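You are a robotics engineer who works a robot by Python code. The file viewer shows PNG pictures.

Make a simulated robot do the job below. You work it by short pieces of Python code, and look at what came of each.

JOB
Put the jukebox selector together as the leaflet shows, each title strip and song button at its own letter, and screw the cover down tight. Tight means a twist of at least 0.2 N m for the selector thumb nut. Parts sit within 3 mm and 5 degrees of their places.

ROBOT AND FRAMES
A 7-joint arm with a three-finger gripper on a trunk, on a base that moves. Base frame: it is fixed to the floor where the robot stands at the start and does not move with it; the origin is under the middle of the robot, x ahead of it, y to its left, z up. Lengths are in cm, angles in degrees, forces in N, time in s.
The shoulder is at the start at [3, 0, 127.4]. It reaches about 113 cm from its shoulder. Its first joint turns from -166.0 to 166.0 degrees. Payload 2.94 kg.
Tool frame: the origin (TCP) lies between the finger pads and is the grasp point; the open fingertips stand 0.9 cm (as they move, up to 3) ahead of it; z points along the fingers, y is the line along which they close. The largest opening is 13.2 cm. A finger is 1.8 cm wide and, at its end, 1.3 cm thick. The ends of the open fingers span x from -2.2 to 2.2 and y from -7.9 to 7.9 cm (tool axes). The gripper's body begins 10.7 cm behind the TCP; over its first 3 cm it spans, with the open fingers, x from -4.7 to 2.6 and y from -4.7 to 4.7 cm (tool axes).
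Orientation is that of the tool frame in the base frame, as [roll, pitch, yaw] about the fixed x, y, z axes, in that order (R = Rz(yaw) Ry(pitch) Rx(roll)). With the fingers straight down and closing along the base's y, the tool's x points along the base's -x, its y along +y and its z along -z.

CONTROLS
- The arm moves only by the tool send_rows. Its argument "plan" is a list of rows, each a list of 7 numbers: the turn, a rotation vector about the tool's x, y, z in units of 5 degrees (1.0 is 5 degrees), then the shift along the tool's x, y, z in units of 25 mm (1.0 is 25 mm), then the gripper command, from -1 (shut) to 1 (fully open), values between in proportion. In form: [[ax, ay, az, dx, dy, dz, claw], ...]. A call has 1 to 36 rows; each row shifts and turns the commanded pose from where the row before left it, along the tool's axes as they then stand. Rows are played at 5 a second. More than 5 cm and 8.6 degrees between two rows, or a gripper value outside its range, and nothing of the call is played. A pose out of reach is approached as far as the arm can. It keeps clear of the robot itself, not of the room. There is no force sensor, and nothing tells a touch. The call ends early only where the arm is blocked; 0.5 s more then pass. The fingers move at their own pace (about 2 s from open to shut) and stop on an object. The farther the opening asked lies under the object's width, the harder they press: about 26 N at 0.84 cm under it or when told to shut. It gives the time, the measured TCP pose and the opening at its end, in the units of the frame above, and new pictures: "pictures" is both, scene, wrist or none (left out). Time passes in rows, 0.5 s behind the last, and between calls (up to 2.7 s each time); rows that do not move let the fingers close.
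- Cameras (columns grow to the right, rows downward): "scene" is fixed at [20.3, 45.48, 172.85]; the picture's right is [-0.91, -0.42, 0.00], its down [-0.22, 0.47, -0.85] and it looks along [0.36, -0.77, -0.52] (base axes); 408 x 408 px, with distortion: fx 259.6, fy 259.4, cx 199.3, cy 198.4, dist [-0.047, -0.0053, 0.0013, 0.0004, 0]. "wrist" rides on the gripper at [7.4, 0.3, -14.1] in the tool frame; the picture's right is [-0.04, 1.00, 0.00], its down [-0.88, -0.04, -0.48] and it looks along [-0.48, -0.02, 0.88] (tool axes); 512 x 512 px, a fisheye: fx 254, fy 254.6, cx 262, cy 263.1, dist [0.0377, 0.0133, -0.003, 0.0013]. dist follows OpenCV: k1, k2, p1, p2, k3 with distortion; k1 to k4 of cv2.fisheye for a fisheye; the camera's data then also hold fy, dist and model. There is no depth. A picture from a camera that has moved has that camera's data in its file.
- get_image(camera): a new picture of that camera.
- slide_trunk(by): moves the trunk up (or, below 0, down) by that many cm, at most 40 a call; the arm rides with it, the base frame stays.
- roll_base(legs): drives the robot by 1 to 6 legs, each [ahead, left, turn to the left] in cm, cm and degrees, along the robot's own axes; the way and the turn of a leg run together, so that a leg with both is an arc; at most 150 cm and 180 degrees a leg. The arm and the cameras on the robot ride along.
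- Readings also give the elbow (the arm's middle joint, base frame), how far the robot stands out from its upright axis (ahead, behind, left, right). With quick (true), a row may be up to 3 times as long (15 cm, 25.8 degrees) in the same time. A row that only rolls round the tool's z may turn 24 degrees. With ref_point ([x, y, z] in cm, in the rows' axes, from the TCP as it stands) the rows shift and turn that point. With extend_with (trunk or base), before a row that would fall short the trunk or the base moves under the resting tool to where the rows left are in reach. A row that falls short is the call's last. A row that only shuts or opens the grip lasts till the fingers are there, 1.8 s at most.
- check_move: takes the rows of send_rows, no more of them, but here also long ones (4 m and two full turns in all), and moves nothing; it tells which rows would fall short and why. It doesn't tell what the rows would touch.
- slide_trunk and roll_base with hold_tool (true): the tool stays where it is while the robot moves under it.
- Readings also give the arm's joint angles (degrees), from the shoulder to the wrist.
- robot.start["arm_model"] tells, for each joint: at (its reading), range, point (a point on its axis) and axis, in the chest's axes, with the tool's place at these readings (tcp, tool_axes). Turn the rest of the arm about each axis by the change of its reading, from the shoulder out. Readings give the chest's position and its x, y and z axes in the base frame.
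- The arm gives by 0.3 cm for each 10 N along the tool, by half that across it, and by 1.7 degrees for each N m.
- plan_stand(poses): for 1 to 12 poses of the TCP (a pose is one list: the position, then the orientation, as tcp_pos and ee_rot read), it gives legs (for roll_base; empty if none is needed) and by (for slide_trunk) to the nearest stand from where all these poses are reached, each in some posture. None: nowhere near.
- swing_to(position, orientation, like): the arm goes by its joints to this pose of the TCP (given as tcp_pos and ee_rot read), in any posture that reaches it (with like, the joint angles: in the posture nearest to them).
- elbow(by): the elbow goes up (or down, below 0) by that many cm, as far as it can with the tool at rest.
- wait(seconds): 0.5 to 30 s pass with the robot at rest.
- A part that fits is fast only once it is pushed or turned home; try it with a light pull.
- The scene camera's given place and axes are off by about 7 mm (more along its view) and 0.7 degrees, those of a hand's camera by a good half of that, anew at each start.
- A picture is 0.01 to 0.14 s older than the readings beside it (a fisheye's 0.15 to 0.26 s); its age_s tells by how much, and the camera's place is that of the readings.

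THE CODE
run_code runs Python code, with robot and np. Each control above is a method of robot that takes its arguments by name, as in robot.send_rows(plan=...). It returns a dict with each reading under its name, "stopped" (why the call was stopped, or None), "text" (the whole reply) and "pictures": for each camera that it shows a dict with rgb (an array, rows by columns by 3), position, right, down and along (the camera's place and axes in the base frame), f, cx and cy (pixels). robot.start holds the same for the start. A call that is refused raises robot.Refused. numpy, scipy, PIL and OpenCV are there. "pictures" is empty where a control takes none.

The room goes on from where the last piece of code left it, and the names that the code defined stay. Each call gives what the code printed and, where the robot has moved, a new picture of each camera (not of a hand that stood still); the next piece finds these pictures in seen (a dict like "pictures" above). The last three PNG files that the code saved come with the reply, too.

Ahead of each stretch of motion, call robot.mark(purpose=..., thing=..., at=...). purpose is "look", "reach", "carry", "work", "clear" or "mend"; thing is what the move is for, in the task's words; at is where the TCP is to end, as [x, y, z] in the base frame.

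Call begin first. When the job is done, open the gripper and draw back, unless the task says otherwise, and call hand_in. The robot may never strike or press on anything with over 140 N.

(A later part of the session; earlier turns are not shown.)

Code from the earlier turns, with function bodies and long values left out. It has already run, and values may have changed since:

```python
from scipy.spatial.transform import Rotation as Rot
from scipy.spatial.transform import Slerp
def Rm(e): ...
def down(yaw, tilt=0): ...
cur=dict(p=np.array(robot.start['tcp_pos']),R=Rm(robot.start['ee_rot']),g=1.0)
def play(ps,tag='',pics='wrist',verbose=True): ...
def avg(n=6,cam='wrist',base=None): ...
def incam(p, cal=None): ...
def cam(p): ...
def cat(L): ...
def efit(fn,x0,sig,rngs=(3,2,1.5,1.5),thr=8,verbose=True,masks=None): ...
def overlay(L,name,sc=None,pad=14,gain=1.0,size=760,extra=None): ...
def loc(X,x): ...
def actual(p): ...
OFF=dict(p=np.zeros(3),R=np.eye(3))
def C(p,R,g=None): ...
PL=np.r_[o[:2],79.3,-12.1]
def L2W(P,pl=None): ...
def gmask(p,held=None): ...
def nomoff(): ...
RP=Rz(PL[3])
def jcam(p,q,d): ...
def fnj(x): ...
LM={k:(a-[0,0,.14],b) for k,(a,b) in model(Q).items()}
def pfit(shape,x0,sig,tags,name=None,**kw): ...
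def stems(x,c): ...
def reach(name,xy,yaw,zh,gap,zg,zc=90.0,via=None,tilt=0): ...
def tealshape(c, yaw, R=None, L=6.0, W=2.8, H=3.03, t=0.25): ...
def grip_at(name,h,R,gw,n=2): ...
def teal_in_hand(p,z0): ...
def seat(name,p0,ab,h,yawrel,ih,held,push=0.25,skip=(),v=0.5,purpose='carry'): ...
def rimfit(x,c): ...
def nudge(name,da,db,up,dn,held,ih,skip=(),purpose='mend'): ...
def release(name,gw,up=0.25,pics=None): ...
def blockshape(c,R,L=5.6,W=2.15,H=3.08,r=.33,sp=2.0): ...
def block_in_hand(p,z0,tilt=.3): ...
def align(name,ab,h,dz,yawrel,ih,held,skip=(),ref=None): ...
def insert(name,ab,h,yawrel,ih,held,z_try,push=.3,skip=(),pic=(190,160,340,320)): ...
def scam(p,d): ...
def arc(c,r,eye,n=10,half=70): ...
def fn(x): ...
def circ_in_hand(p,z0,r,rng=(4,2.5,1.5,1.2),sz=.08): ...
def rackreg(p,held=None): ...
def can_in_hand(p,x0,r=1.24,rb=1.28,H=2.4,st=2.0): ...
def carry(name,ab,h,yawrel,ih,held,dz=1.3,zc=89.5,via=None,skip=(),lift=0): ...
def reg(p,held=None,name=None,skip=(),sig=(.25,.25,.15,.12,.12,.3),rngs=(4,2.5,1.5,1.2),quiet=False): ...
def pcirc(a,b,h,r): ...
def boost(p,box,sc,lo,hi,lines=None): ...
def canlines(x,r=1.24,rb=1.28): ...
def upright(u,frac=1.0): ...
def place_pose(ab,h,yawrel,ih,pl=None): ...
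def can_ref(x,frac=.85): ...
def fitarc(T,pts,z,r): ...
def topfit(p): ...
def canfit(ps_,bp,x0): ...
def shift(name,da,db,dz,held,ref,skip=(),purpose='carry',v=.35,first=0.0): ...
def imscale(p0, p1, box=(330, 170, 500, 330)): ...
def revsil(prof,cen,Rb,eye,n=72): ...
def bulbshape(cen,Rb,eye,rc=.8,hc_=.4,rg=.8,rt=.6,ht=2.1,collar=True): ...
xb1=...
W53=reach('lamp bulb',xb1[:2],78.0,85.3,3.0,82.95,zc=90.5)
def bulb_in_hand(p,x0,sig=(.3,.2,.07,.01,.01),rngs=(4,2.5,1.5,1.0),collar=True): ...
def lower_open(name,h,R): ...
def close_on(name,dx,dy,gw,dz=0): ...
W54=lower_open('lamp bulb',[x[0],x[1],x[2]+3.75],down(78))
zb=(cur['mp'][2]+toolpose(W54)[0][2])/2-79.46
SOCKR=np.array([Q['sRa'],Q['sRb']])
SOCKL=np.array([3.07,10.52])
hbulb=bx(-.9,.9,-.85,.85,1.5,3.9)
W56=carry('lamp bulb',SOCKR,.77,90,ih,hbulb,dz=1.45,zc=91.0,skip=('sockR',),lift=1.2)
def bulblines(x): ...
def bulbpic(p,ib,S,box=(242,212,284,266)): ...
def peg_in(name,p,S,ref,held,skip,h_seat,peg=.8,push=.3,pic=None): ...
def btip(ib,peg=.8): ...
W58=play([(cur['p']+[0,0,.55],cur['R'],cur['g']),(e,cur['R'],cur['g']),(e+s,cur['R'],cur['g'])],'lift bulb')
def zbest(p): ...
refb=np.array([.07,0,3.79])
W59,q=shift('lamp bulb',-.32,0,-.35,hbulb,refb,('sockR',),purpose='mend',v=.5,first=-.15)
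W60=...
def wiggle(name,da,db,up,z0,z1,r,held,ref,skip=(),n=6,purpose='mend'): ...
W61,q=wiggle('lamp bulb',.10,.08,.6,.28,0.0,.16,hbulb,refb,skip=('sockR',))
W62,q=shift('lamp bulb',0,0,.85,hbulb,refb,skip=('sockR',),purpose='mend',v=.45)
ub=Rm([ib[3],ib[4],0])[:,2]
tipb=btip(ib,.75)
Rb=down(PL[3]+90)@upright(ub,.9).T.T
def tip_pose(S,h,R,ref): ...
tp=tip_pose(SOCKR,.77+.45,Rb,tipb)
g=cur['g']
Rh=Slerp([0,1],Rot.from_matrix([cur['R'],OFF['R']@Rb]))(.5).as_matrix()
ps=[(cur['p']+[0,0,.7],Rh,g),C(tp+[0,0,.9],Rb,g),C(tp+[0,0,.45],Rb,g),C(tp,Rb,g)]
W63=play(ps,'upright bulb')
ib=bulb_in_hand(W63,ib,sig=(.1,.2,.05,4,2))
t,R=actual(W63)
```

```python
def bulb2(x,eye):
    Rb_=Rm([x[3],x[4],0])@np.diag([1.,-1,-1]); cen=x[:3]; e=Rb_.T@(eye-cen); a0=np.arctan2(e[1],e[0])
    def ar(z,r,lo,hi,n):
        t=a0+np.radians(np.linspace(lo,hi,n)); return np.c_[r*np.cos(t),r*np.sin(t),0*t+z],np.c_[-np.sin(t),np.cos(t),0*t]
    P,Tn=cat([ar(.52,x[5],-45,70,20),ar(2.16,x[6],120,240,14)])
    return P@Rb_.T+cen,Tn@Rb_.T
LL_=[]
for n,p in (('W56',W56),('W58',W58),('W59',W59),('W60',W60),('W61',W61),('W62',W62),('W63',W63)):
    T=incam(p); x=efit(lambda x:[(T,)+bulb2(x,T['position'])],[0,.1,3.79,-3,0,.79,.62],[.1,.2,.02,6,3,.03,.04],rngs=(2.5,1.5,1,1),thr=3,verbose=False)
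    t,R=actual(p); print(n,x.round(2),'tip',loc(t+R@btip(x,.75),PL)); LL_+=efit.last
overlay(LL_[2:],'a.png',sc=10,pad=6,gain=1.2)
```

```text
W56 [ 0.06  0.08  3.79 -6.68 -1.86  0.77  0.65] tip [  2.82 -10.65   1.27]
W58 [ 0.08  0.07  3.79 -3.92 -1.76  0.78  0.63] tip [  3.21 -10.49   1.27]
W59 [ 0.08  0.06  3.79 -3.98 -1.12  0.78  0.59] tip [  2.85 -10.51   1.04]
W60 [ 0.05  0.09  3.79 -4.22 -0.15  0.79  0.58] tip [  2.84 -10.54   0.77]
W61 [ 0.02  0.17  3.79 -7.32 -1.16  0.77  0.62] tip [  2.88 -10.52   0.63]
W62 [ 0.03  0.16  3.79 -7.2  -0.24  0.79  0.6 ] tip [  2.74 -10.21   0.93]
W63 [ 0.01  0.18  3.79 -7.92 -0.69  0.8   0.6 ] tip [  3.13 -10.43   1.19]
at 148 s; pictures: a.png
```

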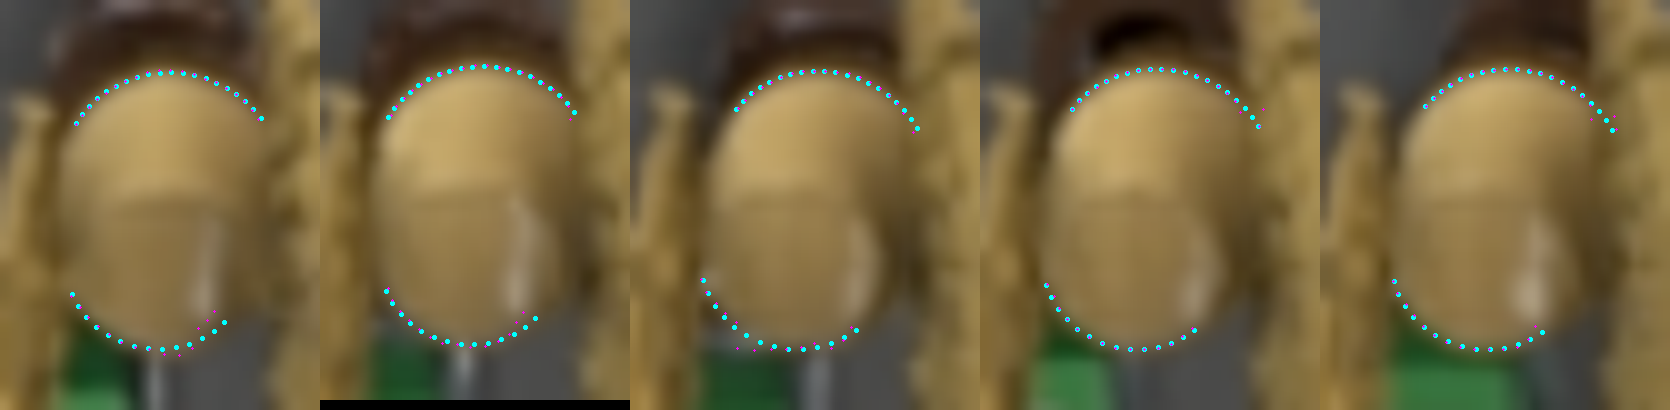

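```python
ib=x[:5].copy(); tipb=btip(ib,.75)
W64,q=shift('lamp bulb',-.05,-.05,-.8,hbulb,tipb,skip=('sockR',),v=.27)
T=incam(W64); x=efit(lambda x:[(T,)+bulb2(x,T['position'])],[0,.15,3.79,-7,0,.79,.61],[.1,.2,.02,6,3,.02,.03],rngs=(2.5,1.5,1,1),thr=3)
t,R=actual(W64); print('tip',loc(t+R@btip(x,.75),PL)); bulbpic(W64,x,SOCKR)
```

```text
shift lamp bulb rows 5 t 149.5 tcp [ 56.06 -49.17  84.45] err [-0.3   0.23  0.34] rot err [0.3  0.08 0.05] gap 1.51 J [47.5, 13.2, 41.8, 95.4, 9.2, 23.6, -133.7]
fit [ 0.09 -0.07  0.13 -0.04  0.02  0.05] sd [0.02 0.01 0.02 0.06 0.07 0.05] n 136 med px 0.17
tcp in plate [  2.8  -10.49   5.06] yaw 89.84 tilt [-7.22  0.7 ]
ref in plate [  3.08 -10.56   0.53] lag [ 0.01  0.07 -0.14]
fit [ 0.04  0.17  3.79 -6.51  1.56  0.8   0.6 ] sd [0.04 0.03 0.02 1.21 1.71 0.02 0.02] n 34 med px 0.13
tip [  3.11 -10.61   0.53]
at 150 s; pictures: scene, wrist, b.png
```

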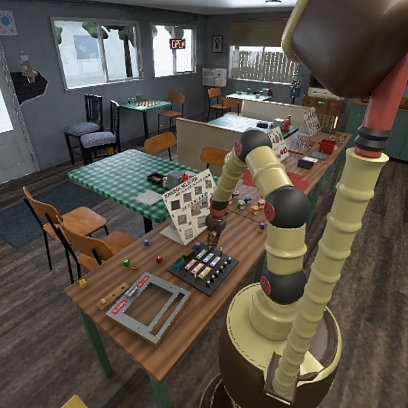

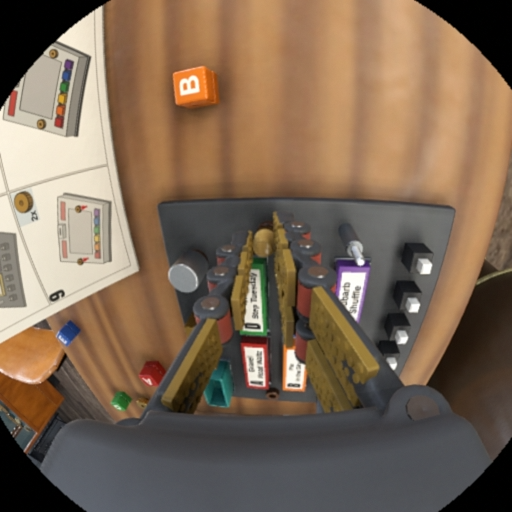

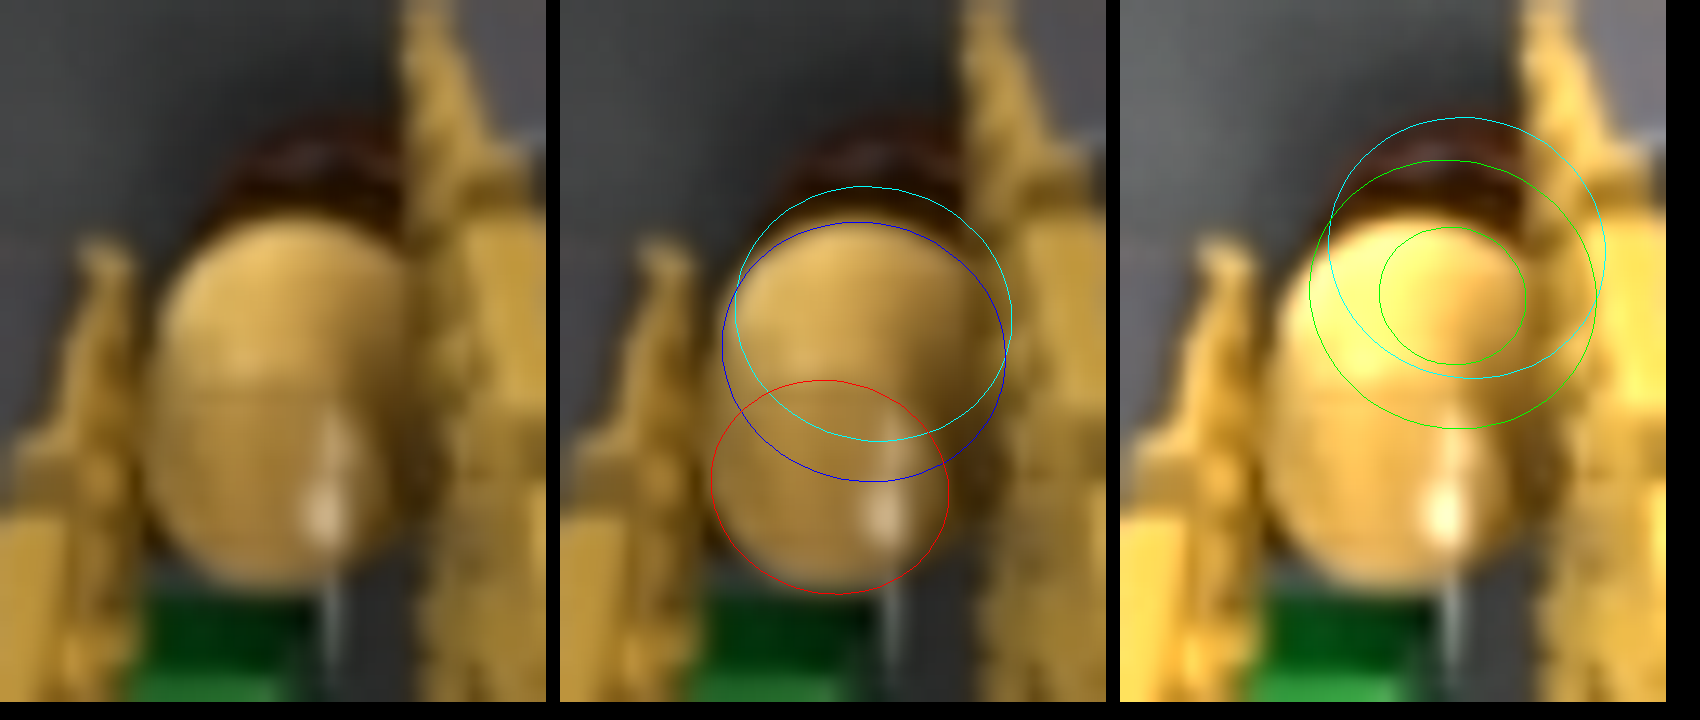

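```python
W65,q=shift('lamp bulb',0,0,-.75,hbulb,ib[:3],skip=('sockR',),v=.25,purpose='work')
T=incam(W65); x=efit(lambda x:[(T,)+bulb2(x,T['position'])],[0,.15,3.79,-7,0,.79,.61],[.1,.2,.04,6,3,.02,.03],rngs=(2.5,1.5,1,1),thr=3)
t,R=actual(W65); print('base',loc(t+R@x[:3],PL),'axis',R@Rm([x[3],x[4],0])[:,2]); bulbpic(W65,x,SOCKR)
```

```text
shift lamp bulb rows 3 t 150.4 tcp [ 56.15 -49.21  84.19] err [-0.21  0.19  0.83] rot err [0.18 0.   0.05] gap 1.51 J [47.5, 13.6, 42.0, 95.0, 9.5, 23.3, -134.0]
fit [ 0.02 -0.05 -0.21 -0.1  -0.01 -0.12] sd [0.02 0.01 0.02 0.06 0.07 0.05] n 136 med px 0.19
tcp in plate [  2.76 -10.42   4.54] yaw 89.83 tilt [-7.39  0.72]
ref in plate [  3.06 -10.48   0.76] lag [ 0.02 -0.08 -0.23]
fit [ 0.01  0.17  3.79 -7.31 -0.79  0.79  0.59] sd [0.04 0.02 0.04 1.07 1.63 0.02 0.02] n 34 med px 0.09
base [  3.08 -10.48   0.76] axis [ 0.  0. -1.]
at 150 s; pictures: scene, wrist, b.png
```

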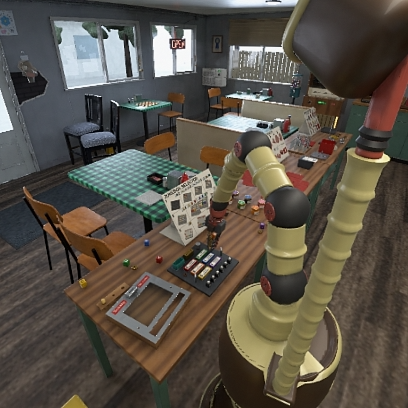

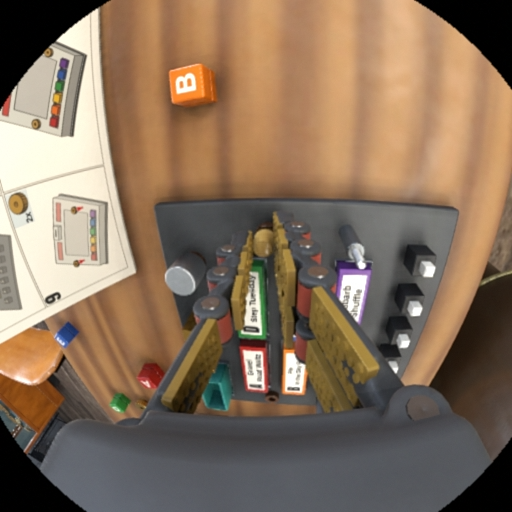

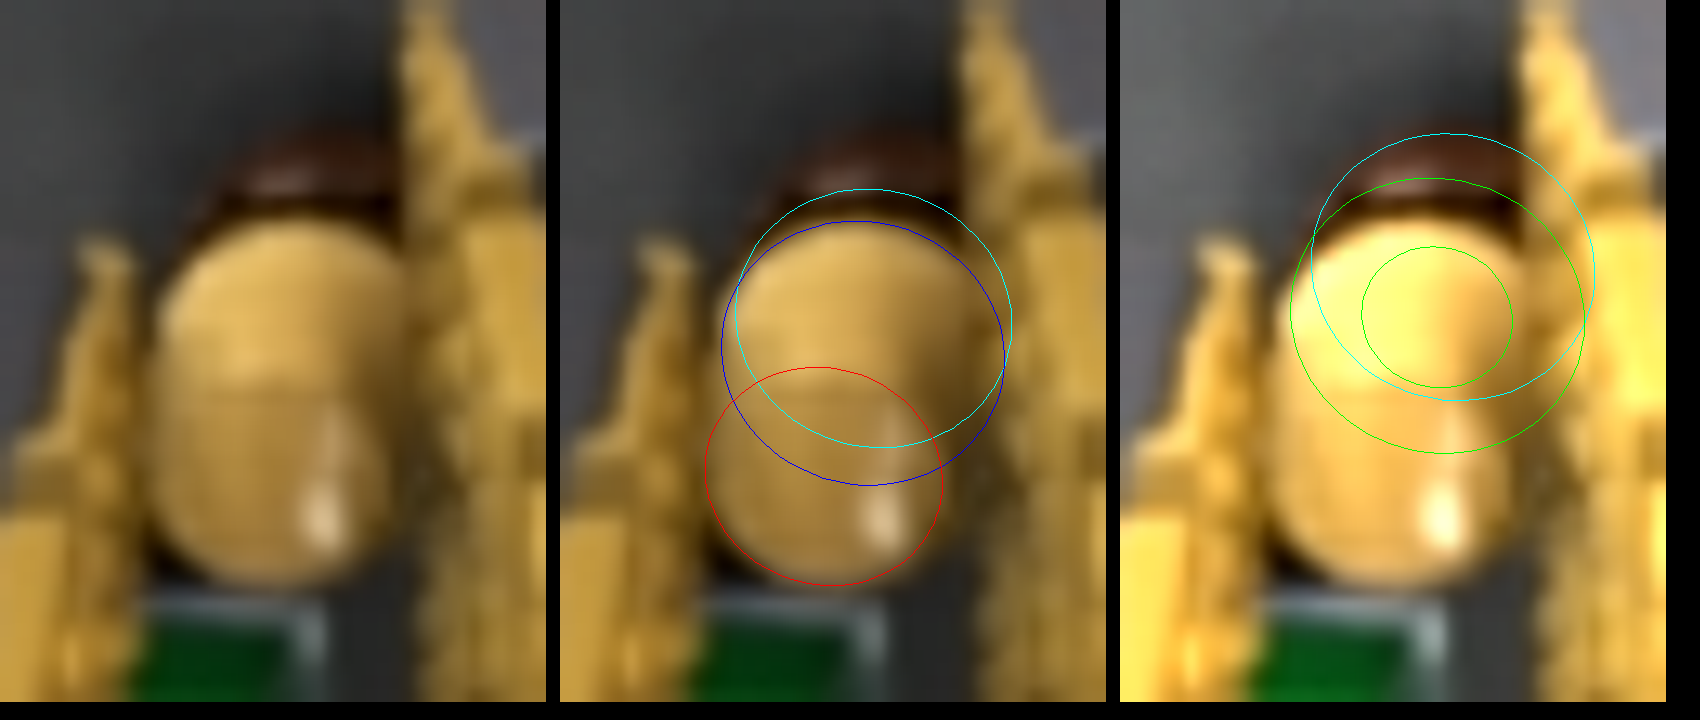

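```python
cs=[cam(W53),cam(W54)]
for c,p in zip(cs,(W53,W54)): c['mask']=gmask(p)
print('xb1',xb1,zb)
xb2=efit(lambda x:[(c,)+bulbshape(np.array([x[0],x[1],79.46]),np.eye(3),c['position'],*xb1[2:]) for c in cs],[85.05,-1.05],[.3,.3],rngs=(4,2.5,1.5,1),thr=3)
LM.pop('sockR')
release('lamp bulb',2.4,up=.35)
W66=reach('lamp bulb',xb2,78.0,85.0,3.0,83.2,zc=90.5)
c=cam(W66); c['mask']=gmask(W66)
xb2=efit(lambda x:[(c,)+bulbshape(np.array([x[0],x[1],79.46]),np.eye(3),c['position'],*xb1[2:])],xb2,[.4,.4],rngs=(5,2.5,1.5,1),thr=3)
overlay(efit.last,'a.png',pad=20,gain=1.2); print(actual(W66)[0])
```

```text
xb1 [84.04 -5.97  0.79  0.52  0.79  0.61  2.16] 3.7737253700301068
fit [85.08 -1.09] sd [0.01 0.01] n 92 med px 0.48
release lamp bulb rows 2 t 151.3 tcp [ 56.07 -49.14  83.93] err [-0.29  0.26  0.22] rot err [0.3  0.08 0.05] gap 2.45 J [47.5, 13.5, 42.1, 95.3, 9.5, 23.2, -134.1]
over lamp bulb rows 19 t 156.3 tcp [85.04 -1.13 84.91] err [-0.09  0.18  0.21] rot err [0.  0.  0.1] gap 3.07 J [-8.7, 33.7, 29.8, 71.9, 0.0, 44.1, -69.5]
fit [85.07 -1.  ] sd [0.01 0.01] n 46 med px 0.4
[85.21 -1.   85.01]
at 156 s; pictures: scene, wrist, a.png
```

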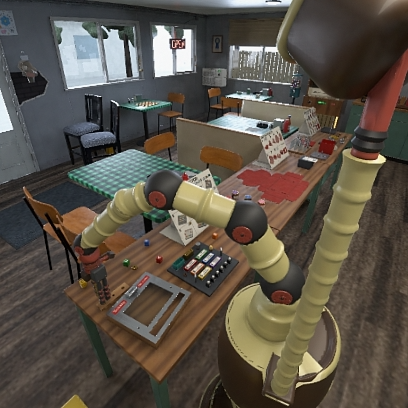

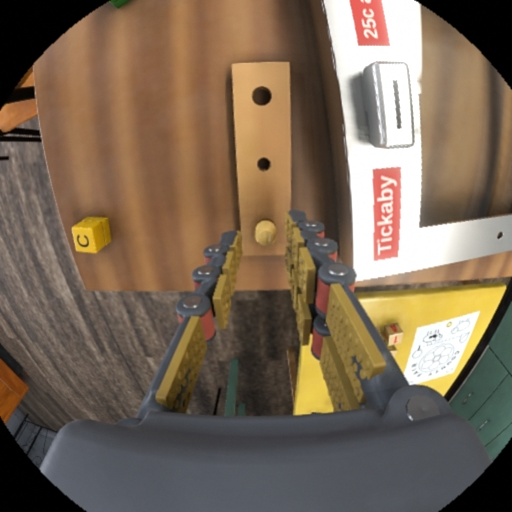

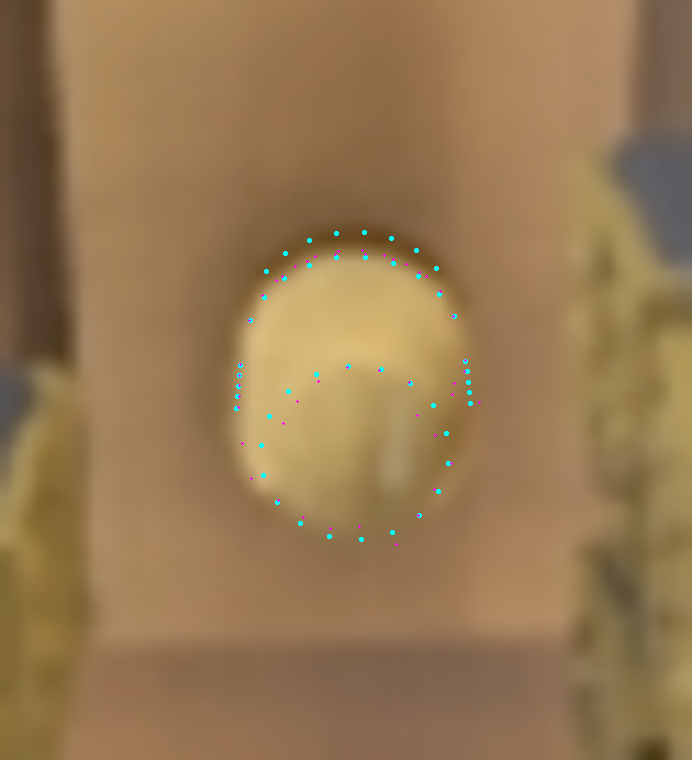

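```python
W67=lower_open('lamp bulb',np.array([xb2[0]+.03,xb2[1],83.2]),down(78))
i2=bulb_in_hand(W67,[0,0,3.75,0,0],sig=(.3,.3,.07,.01,.01)); overlay(efit.last,'a.png',pad=20,gain=1.2); print(actual(W67)[0])
```

```text
around lamp bulb rows 3 t 157.2 tcp [84.93 -1.37 83.14] err [-0.09 -0.06  0.25] rot err [-0.   -0.11  0.16] gap 3.07 J [-8.6, 34.9, 30.4, 71.7, 0.0, 42.7, -69.6]
fit [-0.16  0.09  3.77 -0.    0.  ] sd [0.03 0.01 0.06 0.01 0.01] n 46 med px 0.32
[85.05 -1.15 83.31]
at 157 s; pictures: scene, wrist, a.png
```

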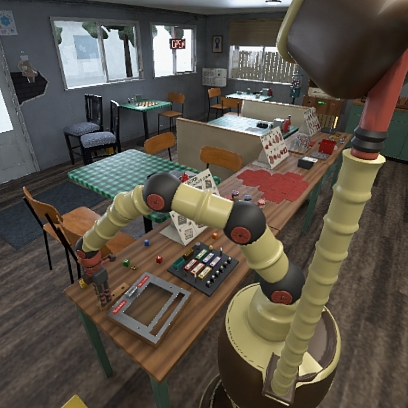

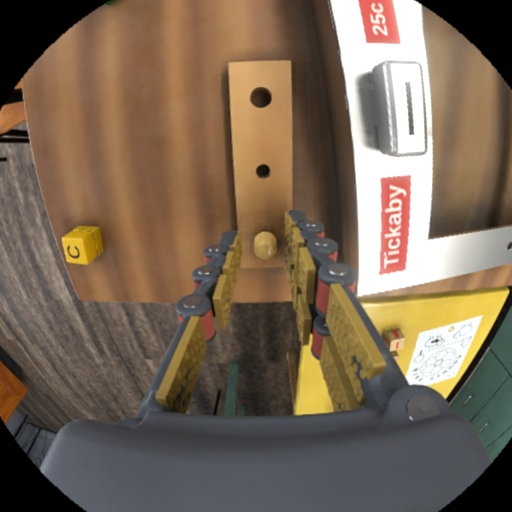

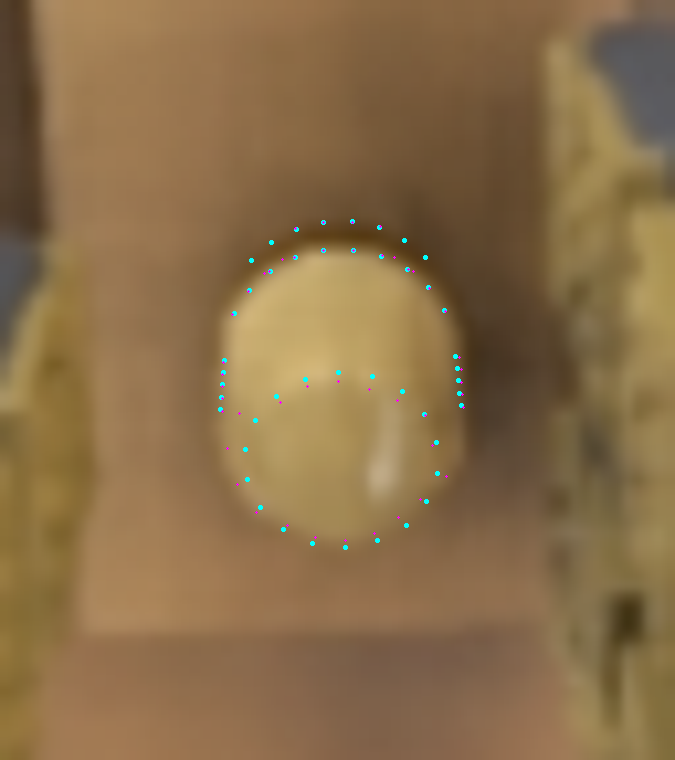

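```python
W68=close_on('lamp bulb',-.22,.04,1.05)
T=incam(W68); x=efit(lambda x:[(T,)+bulb2(x,T['position'])],[0.05,.05,3.77,-2,0,.79,.61],[.1,.2,.02,4,2,.02,.03],rngs=(2.5,1.5,1,1),thr=3)
L1=efit.last
i2=bulb_in_hand(W68,[0.05,0.05,3.77,0,0],sig=(.3,.3,.03,3,2)); overlay(L1+efit.last,'a.png',pad=10,gain=1.2); print(actual(W68)[0])
```

```text
grip lamp bulb rows 4 t 158.9 tcp [84.99 -0.93 83.23] err [-0.04  0.16  0.34] rot err [-0.22 -0.16 -0.24] gap 1.55 J [-8.9, 35.1, 30.3, 71.5, -0.1, 42.9, -68.7]
fit [ 0.03  0.02  3.77 -1.92  0.63  0.79  0.62] sd [0.03 0.02 0.02 0.89 1.43 0.02 0.02] n 34 med px 0.1
fit [ 0.02  0.    3.77 -0.52  1.35] sd [0.02 0.02 0.03 0.71 0.58] n 46 med px 0.35
[85.   -1.01 83.17]
at 159 s; pictures: scene, wrist, a.png
```

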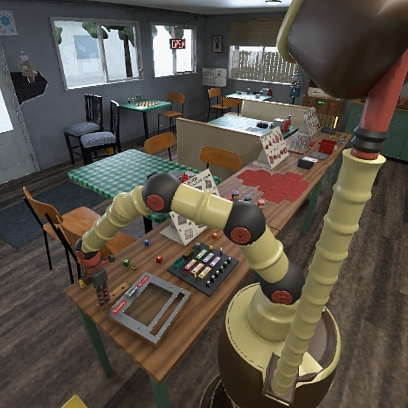

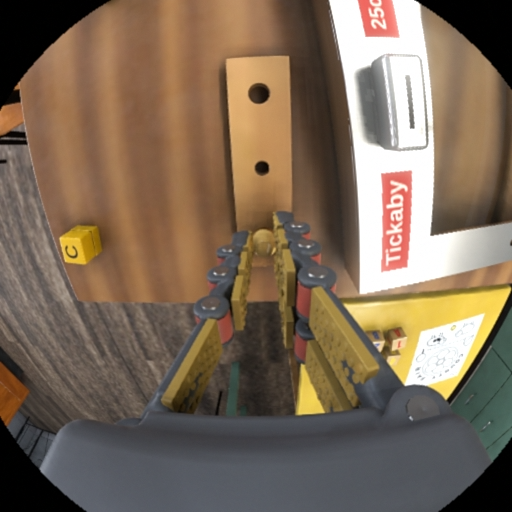

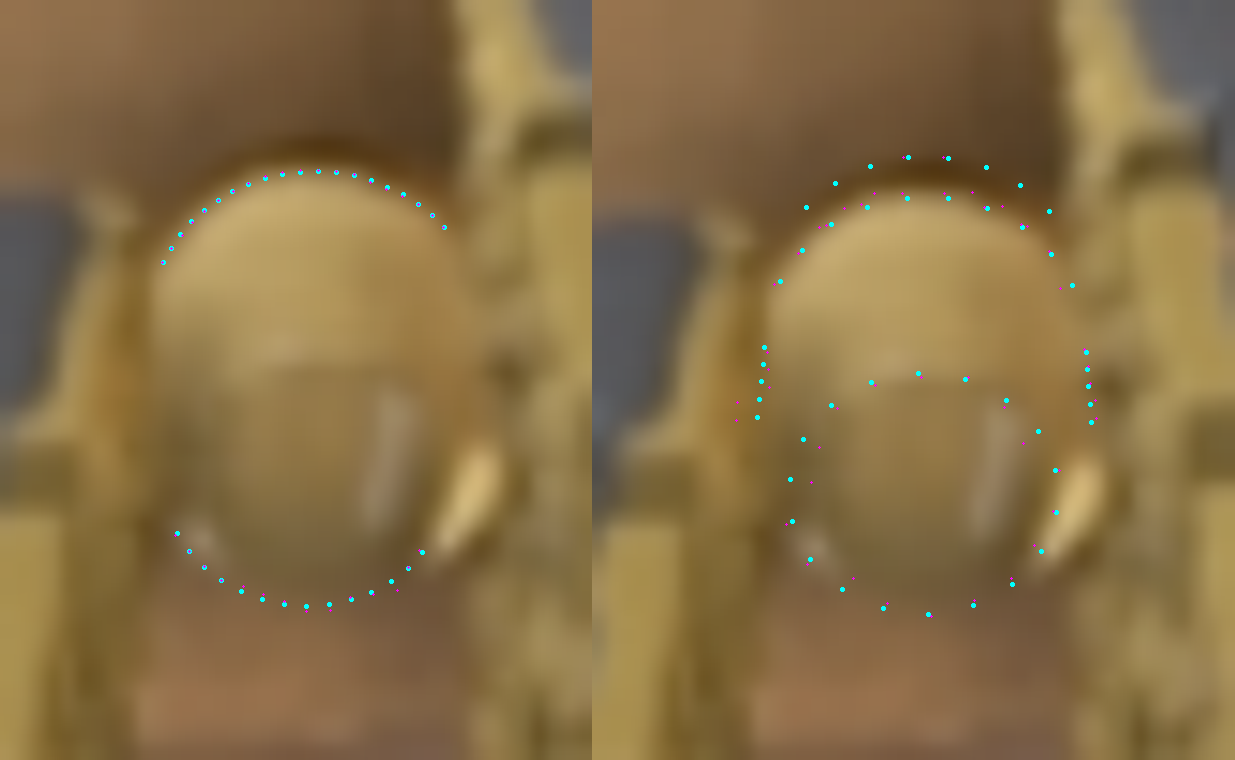

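```python
def bfit(p,x0):
    T=incam(p); x=efit(lambda x:[(T,)+bulb2(x,T['position'])],list(x0[:5])+[.79,.605],[.1,.2,.02,4,2,.015,.02],rngs=(2.5,1.5,1,1),thr=3)
    t,R=actual(p); print('base',loc(t+R@x[:3],PL),'tip',loc(t+R@btip(x,.7),PL),'axis',RP.T@R@Rm([x[3],x[4],0])[:,2]); return x[:5]
ihb=np.array([.04,.08,3.77,90.])
W69=carry('lamp bulb',SOCKL,.77,0,ihb,hbulb,dz=1.45,zc=91,skip=('sockL',),lift=1.2)
ib=bfit(W69,[.03,.03,3.77,-2,0]); bulbpic(W69,ib,SOCKL)
```

```text
low lamp bulb rows 17 t 163.2 tcp [ 60.91 -29.07  85.55] err [-0.21 -0.13  0.42] rot err [-0.22 -0.06 -0.2 ] gap 1.55 J [22.9, 7.5, 42.2, 103.2, 0.0, 27.0, -100.6]
fit [ 0.08  0.01  0.01 -0.04 -0.14  0.03] sd [0.01 0.01 0.01 0.06 0.05 0.03] n 264 med px 0.17
tcp in plate [ 3.21 10.36  6.02] yaw 89.66 tilt [-0.22  0.03]
part in plate [ 3.14 10.32  2.25] goal [ 3.07 10.52] 0.77
fit [ 0.    0.04  3.77 -5.01 -1.66  0.78  0.59] sd [0.03 0.02 0.02 1.08 1.21 0.01 0.02] n 34 med px 0.1
base [ 3.18 10.35  2.25] tip [ 3.12 10.37  1.55] axis [-0.08  0.03 -1.  ]
at 163 s; pictures: scene, wrist, a.png, b.png
```

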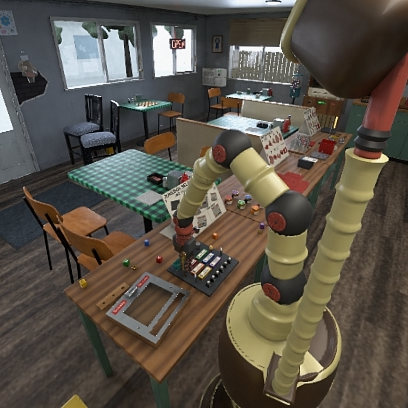

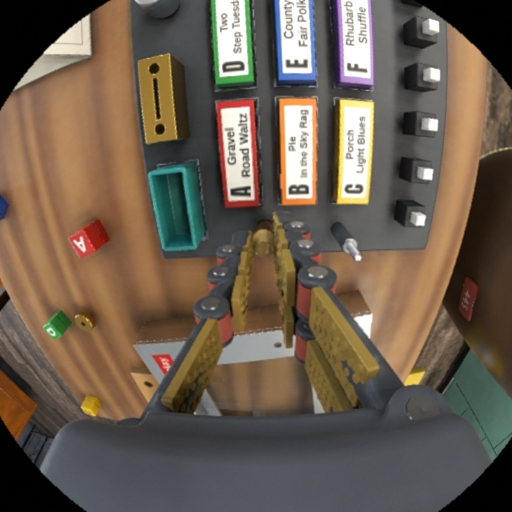

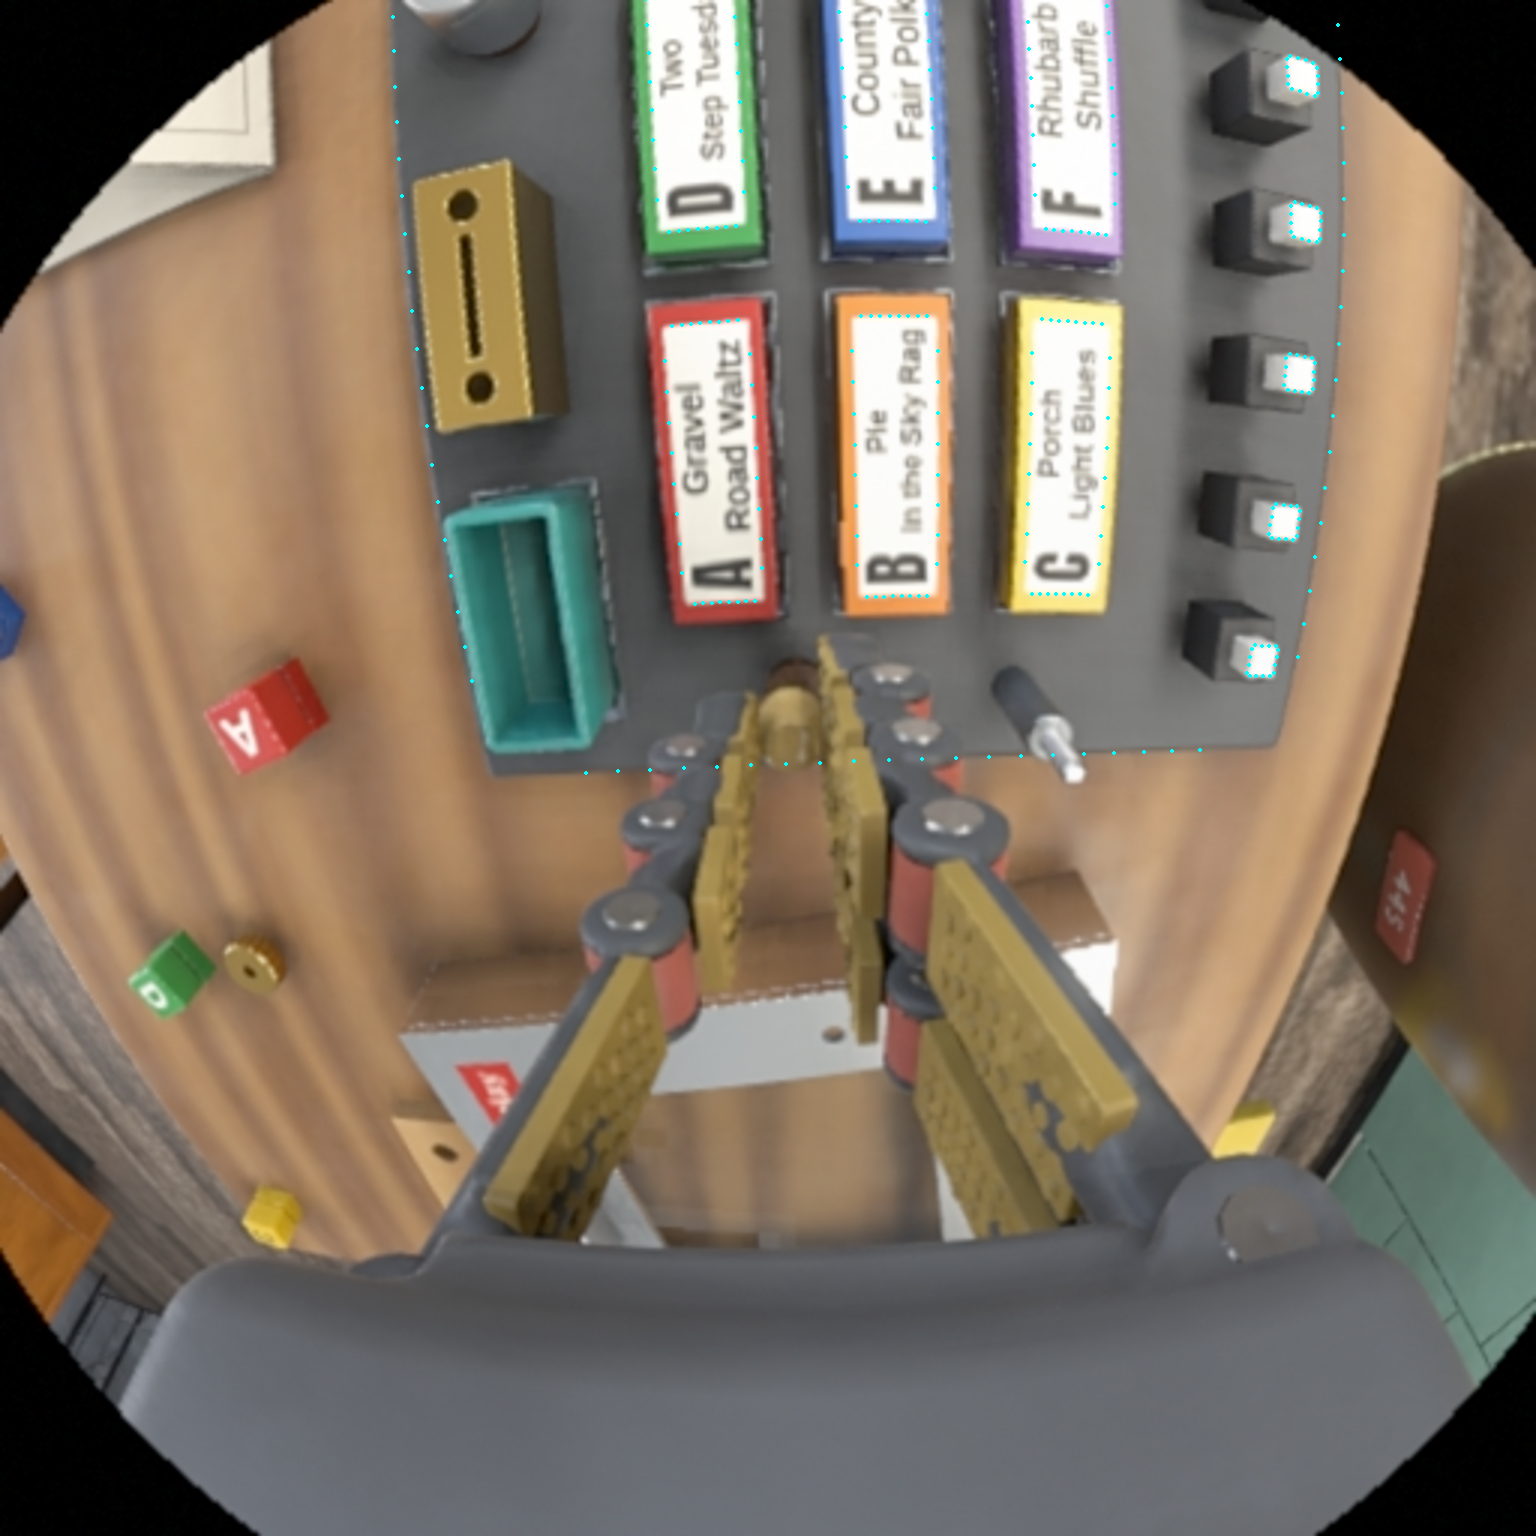

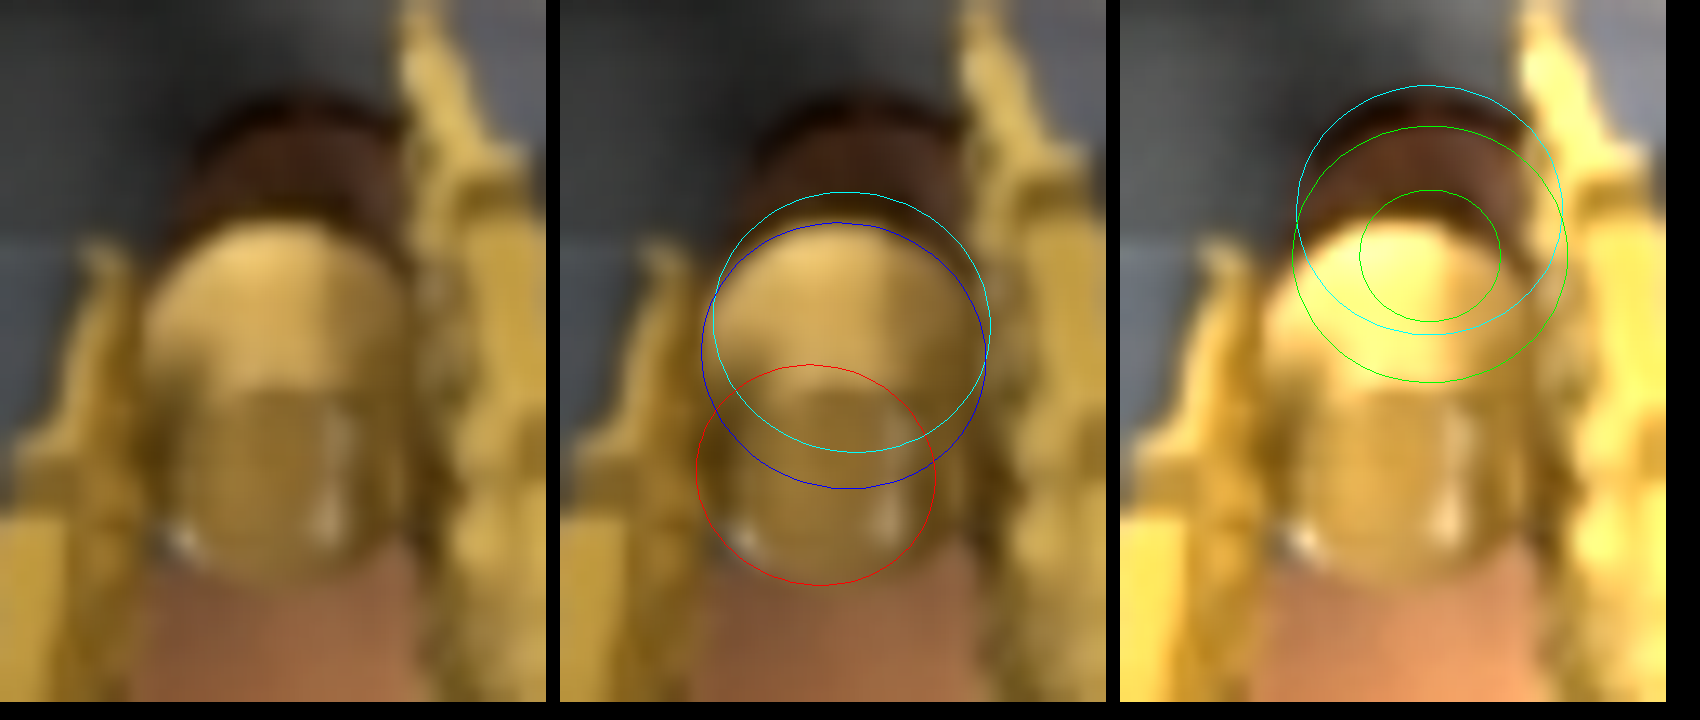

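```python
tipb=np.array([.02,.05,4.47])
W70,q=shift('lamp bulb',-.08,.2,-.55,hbulb,tipb,skip=('sockL',),v=.3,first=-.25)
ib=bfit(W70,[.03,.03,3.77,-2,0]); bulbpic(W70,ib,SOCKL)
```

```text
shift lamp bulb rows 4 t 164.3 tcp [ 60.81 -28.65  84.89] err [-0.27  0.08  0.31] rot err [-0.1   0.02 -0.2 ] gap 1.55 J [22.6, 7.8, 42.6, 103.3, 0.1, 26.2, -100.3]
fit [ 0.03  0.11  0.08 -0.16 -0.    0.1 ] sd [0.01 0.01 0.01 0.06 0.05 0.03] n 258 med px 0.16
tcp in plate [ 2.99 10.76  5.43] yaw 89.68 tilt [-0.09  0.14]
ref in plate [ 2.94 10.73  0.96] lag [ 0.1  -0.23  0.04]
fit [ 0.03 -0.    3.77  0.71  0.41  0.79  0.6 ] sd [0.03 0.02 0.02 0.84 1.24 0.01 0.02] n 33 med px 0.1
base [ 3.   10.72  1.66] tip [ 3.01 10.72  0.96] axis [ 0.01 -0.01 -1.  ]
at 164 s; pictures: scene, wrist, b.png
```

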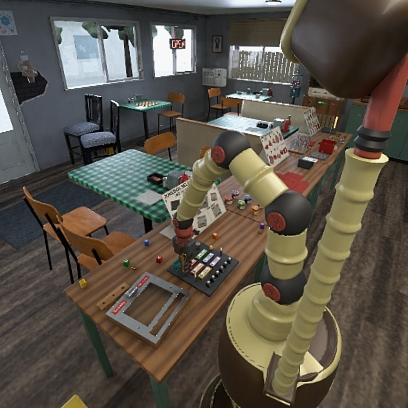

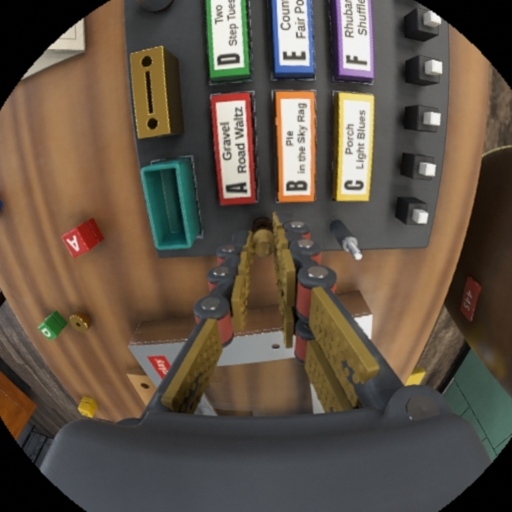

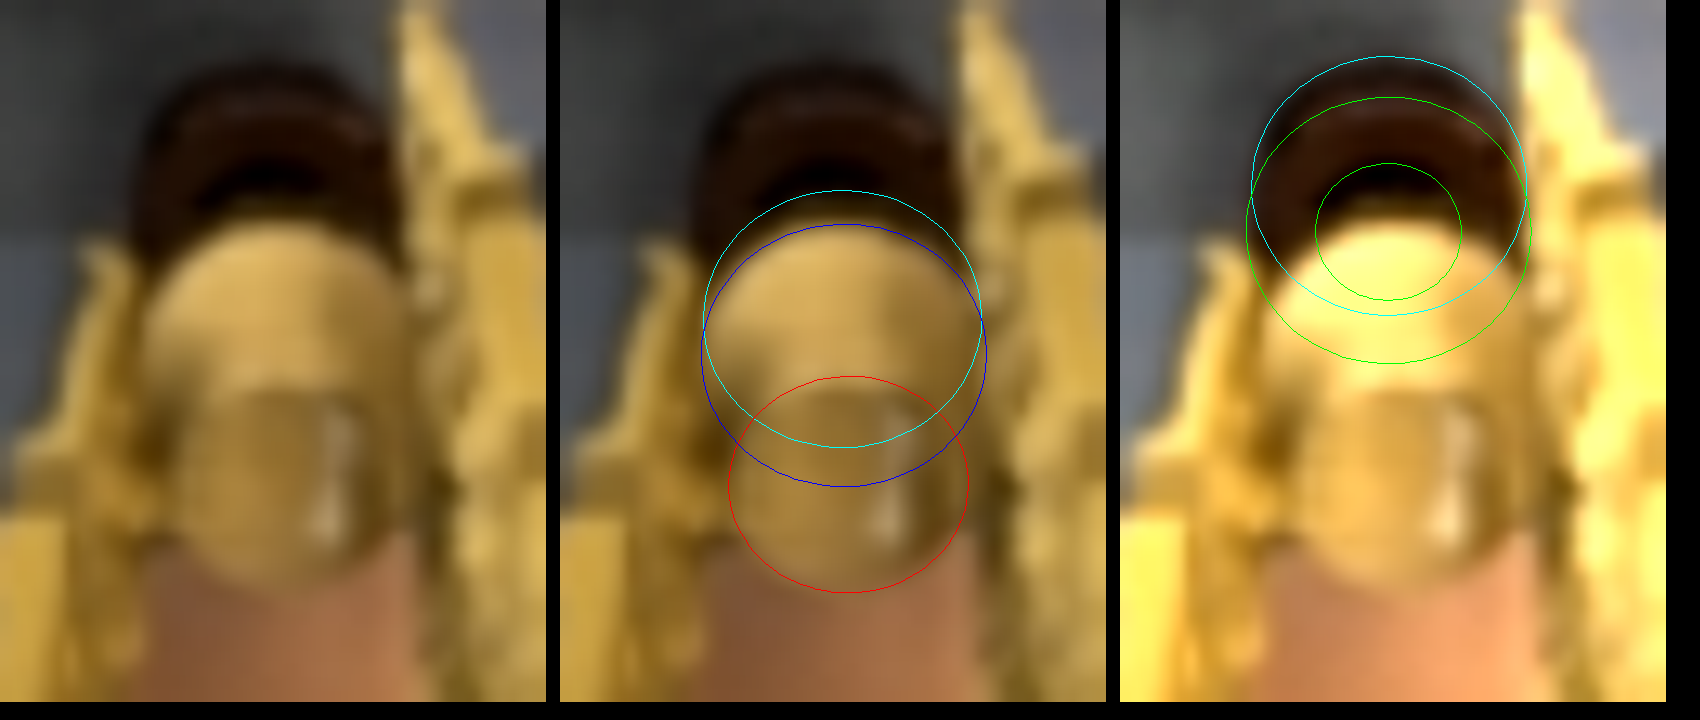

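```python
def creep(name,da,db,dz,held,ref,skip=(),n=3,purpose='carry'):
    s=RP@[da,db,dz]; p0=cur['p'].copy(); robot.mark(purpose=purpose,thing=name,at=(cur['mp']+s).tolist())
    p=play([(p0+s*(i+1)/n,cur['R'],cur['g']) for i in range(n)],'creep '+name); avg(6,base=p); o=OFF['p'].copy()
    reg(p,held,skip=skip); t,R=actual(p); q=loc(t+R@ref,PL); print('ref in plate',q,'lag',OFF['p']-o); return p,q
tipb=np.array([.03,.0,4.47])
W71,q=creep('lamp bulb',.06,-.14,-.1,hbulb,tipb,skip=('sockL',))
```

```text
creep lamp bulb rows 3 t 165.0 tcp [ 60.89 -28.69  84.76] err [-0.22  0.19  0.28] rot err [-0.2   0.04 -0.2 ] gap 1.55 J [22.5, 8.0, 42.6, 103.1, -0.1, 26.2, -100.2]
fit [ 0.    0.01 -0.01 -0.05 -0.1   0.09] sd [0.01 0.01 0.01 0.06 0.05 0.03] n 258 med px 0.2
tcp in plate [ 3.04 10.7   5.35] yaw 89.71 tilt [-0.09  0.11]
ref in plate [ 3.04 10.66  0.88] lag [-0.01 -0.08 -0.02]
at 165 s; pictures: scene, wrist
```

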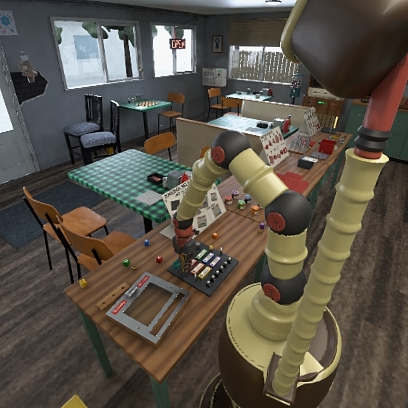

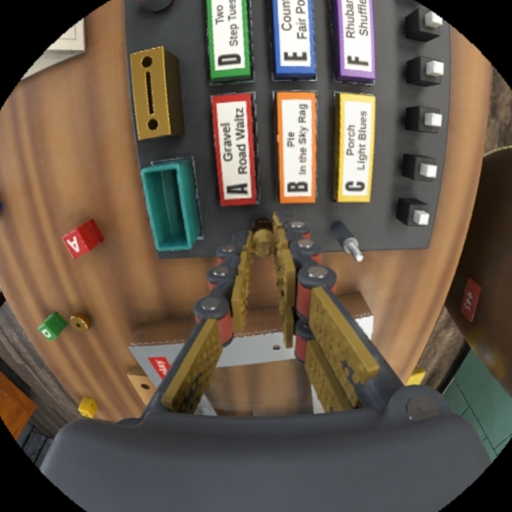

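```python
W72,q=shift('lamp bulb',.03,-.12,-.55,hbulb,tipb,skip=('sockL',),v=.2)
ib=bfit(W72,[.03,.0,3.77,0,0]); bulbpic(W72,ib,SOCKL)
```

```text
shift lamp bulb rows 5 t 166.3 tcp [ 60.88 -28.88  84.3 ] err [-0.23  0.12  0.37] rot err [-0.08  0.12 -0.3 ] gap 1.55 J [22.8, 8.8, 42.8, 102.6, 0.0, 25.8, -100.6]
fit [ 0.04  0.04  0.11 -0.09 -0.07  0.09] sd [0.01 0.01 0.01 0.06 0.05 0.03] n 256 med px 0.16
tcp in plate [ 3.16 10.46  4.85] yaw 89.7 tilt [0.06 0.04]
ref in plate [ 3.15 10.43  0.38] lag [-0.07  0.13 -0.05]
fit [ 0.02  0.02  3.77 -1.56 -0.13  0.79  0.61] sd [0.03 0.02 0.02 0.94 1.22 0.01 0.02] n 34 med px 0.11
base [ 3.13 10.45  1.08] tip [ 3.11 10.45  0.38] axis [-0.03  0.   -1.  ]
at 166 s; pictures: scene, wrist, b.png
```

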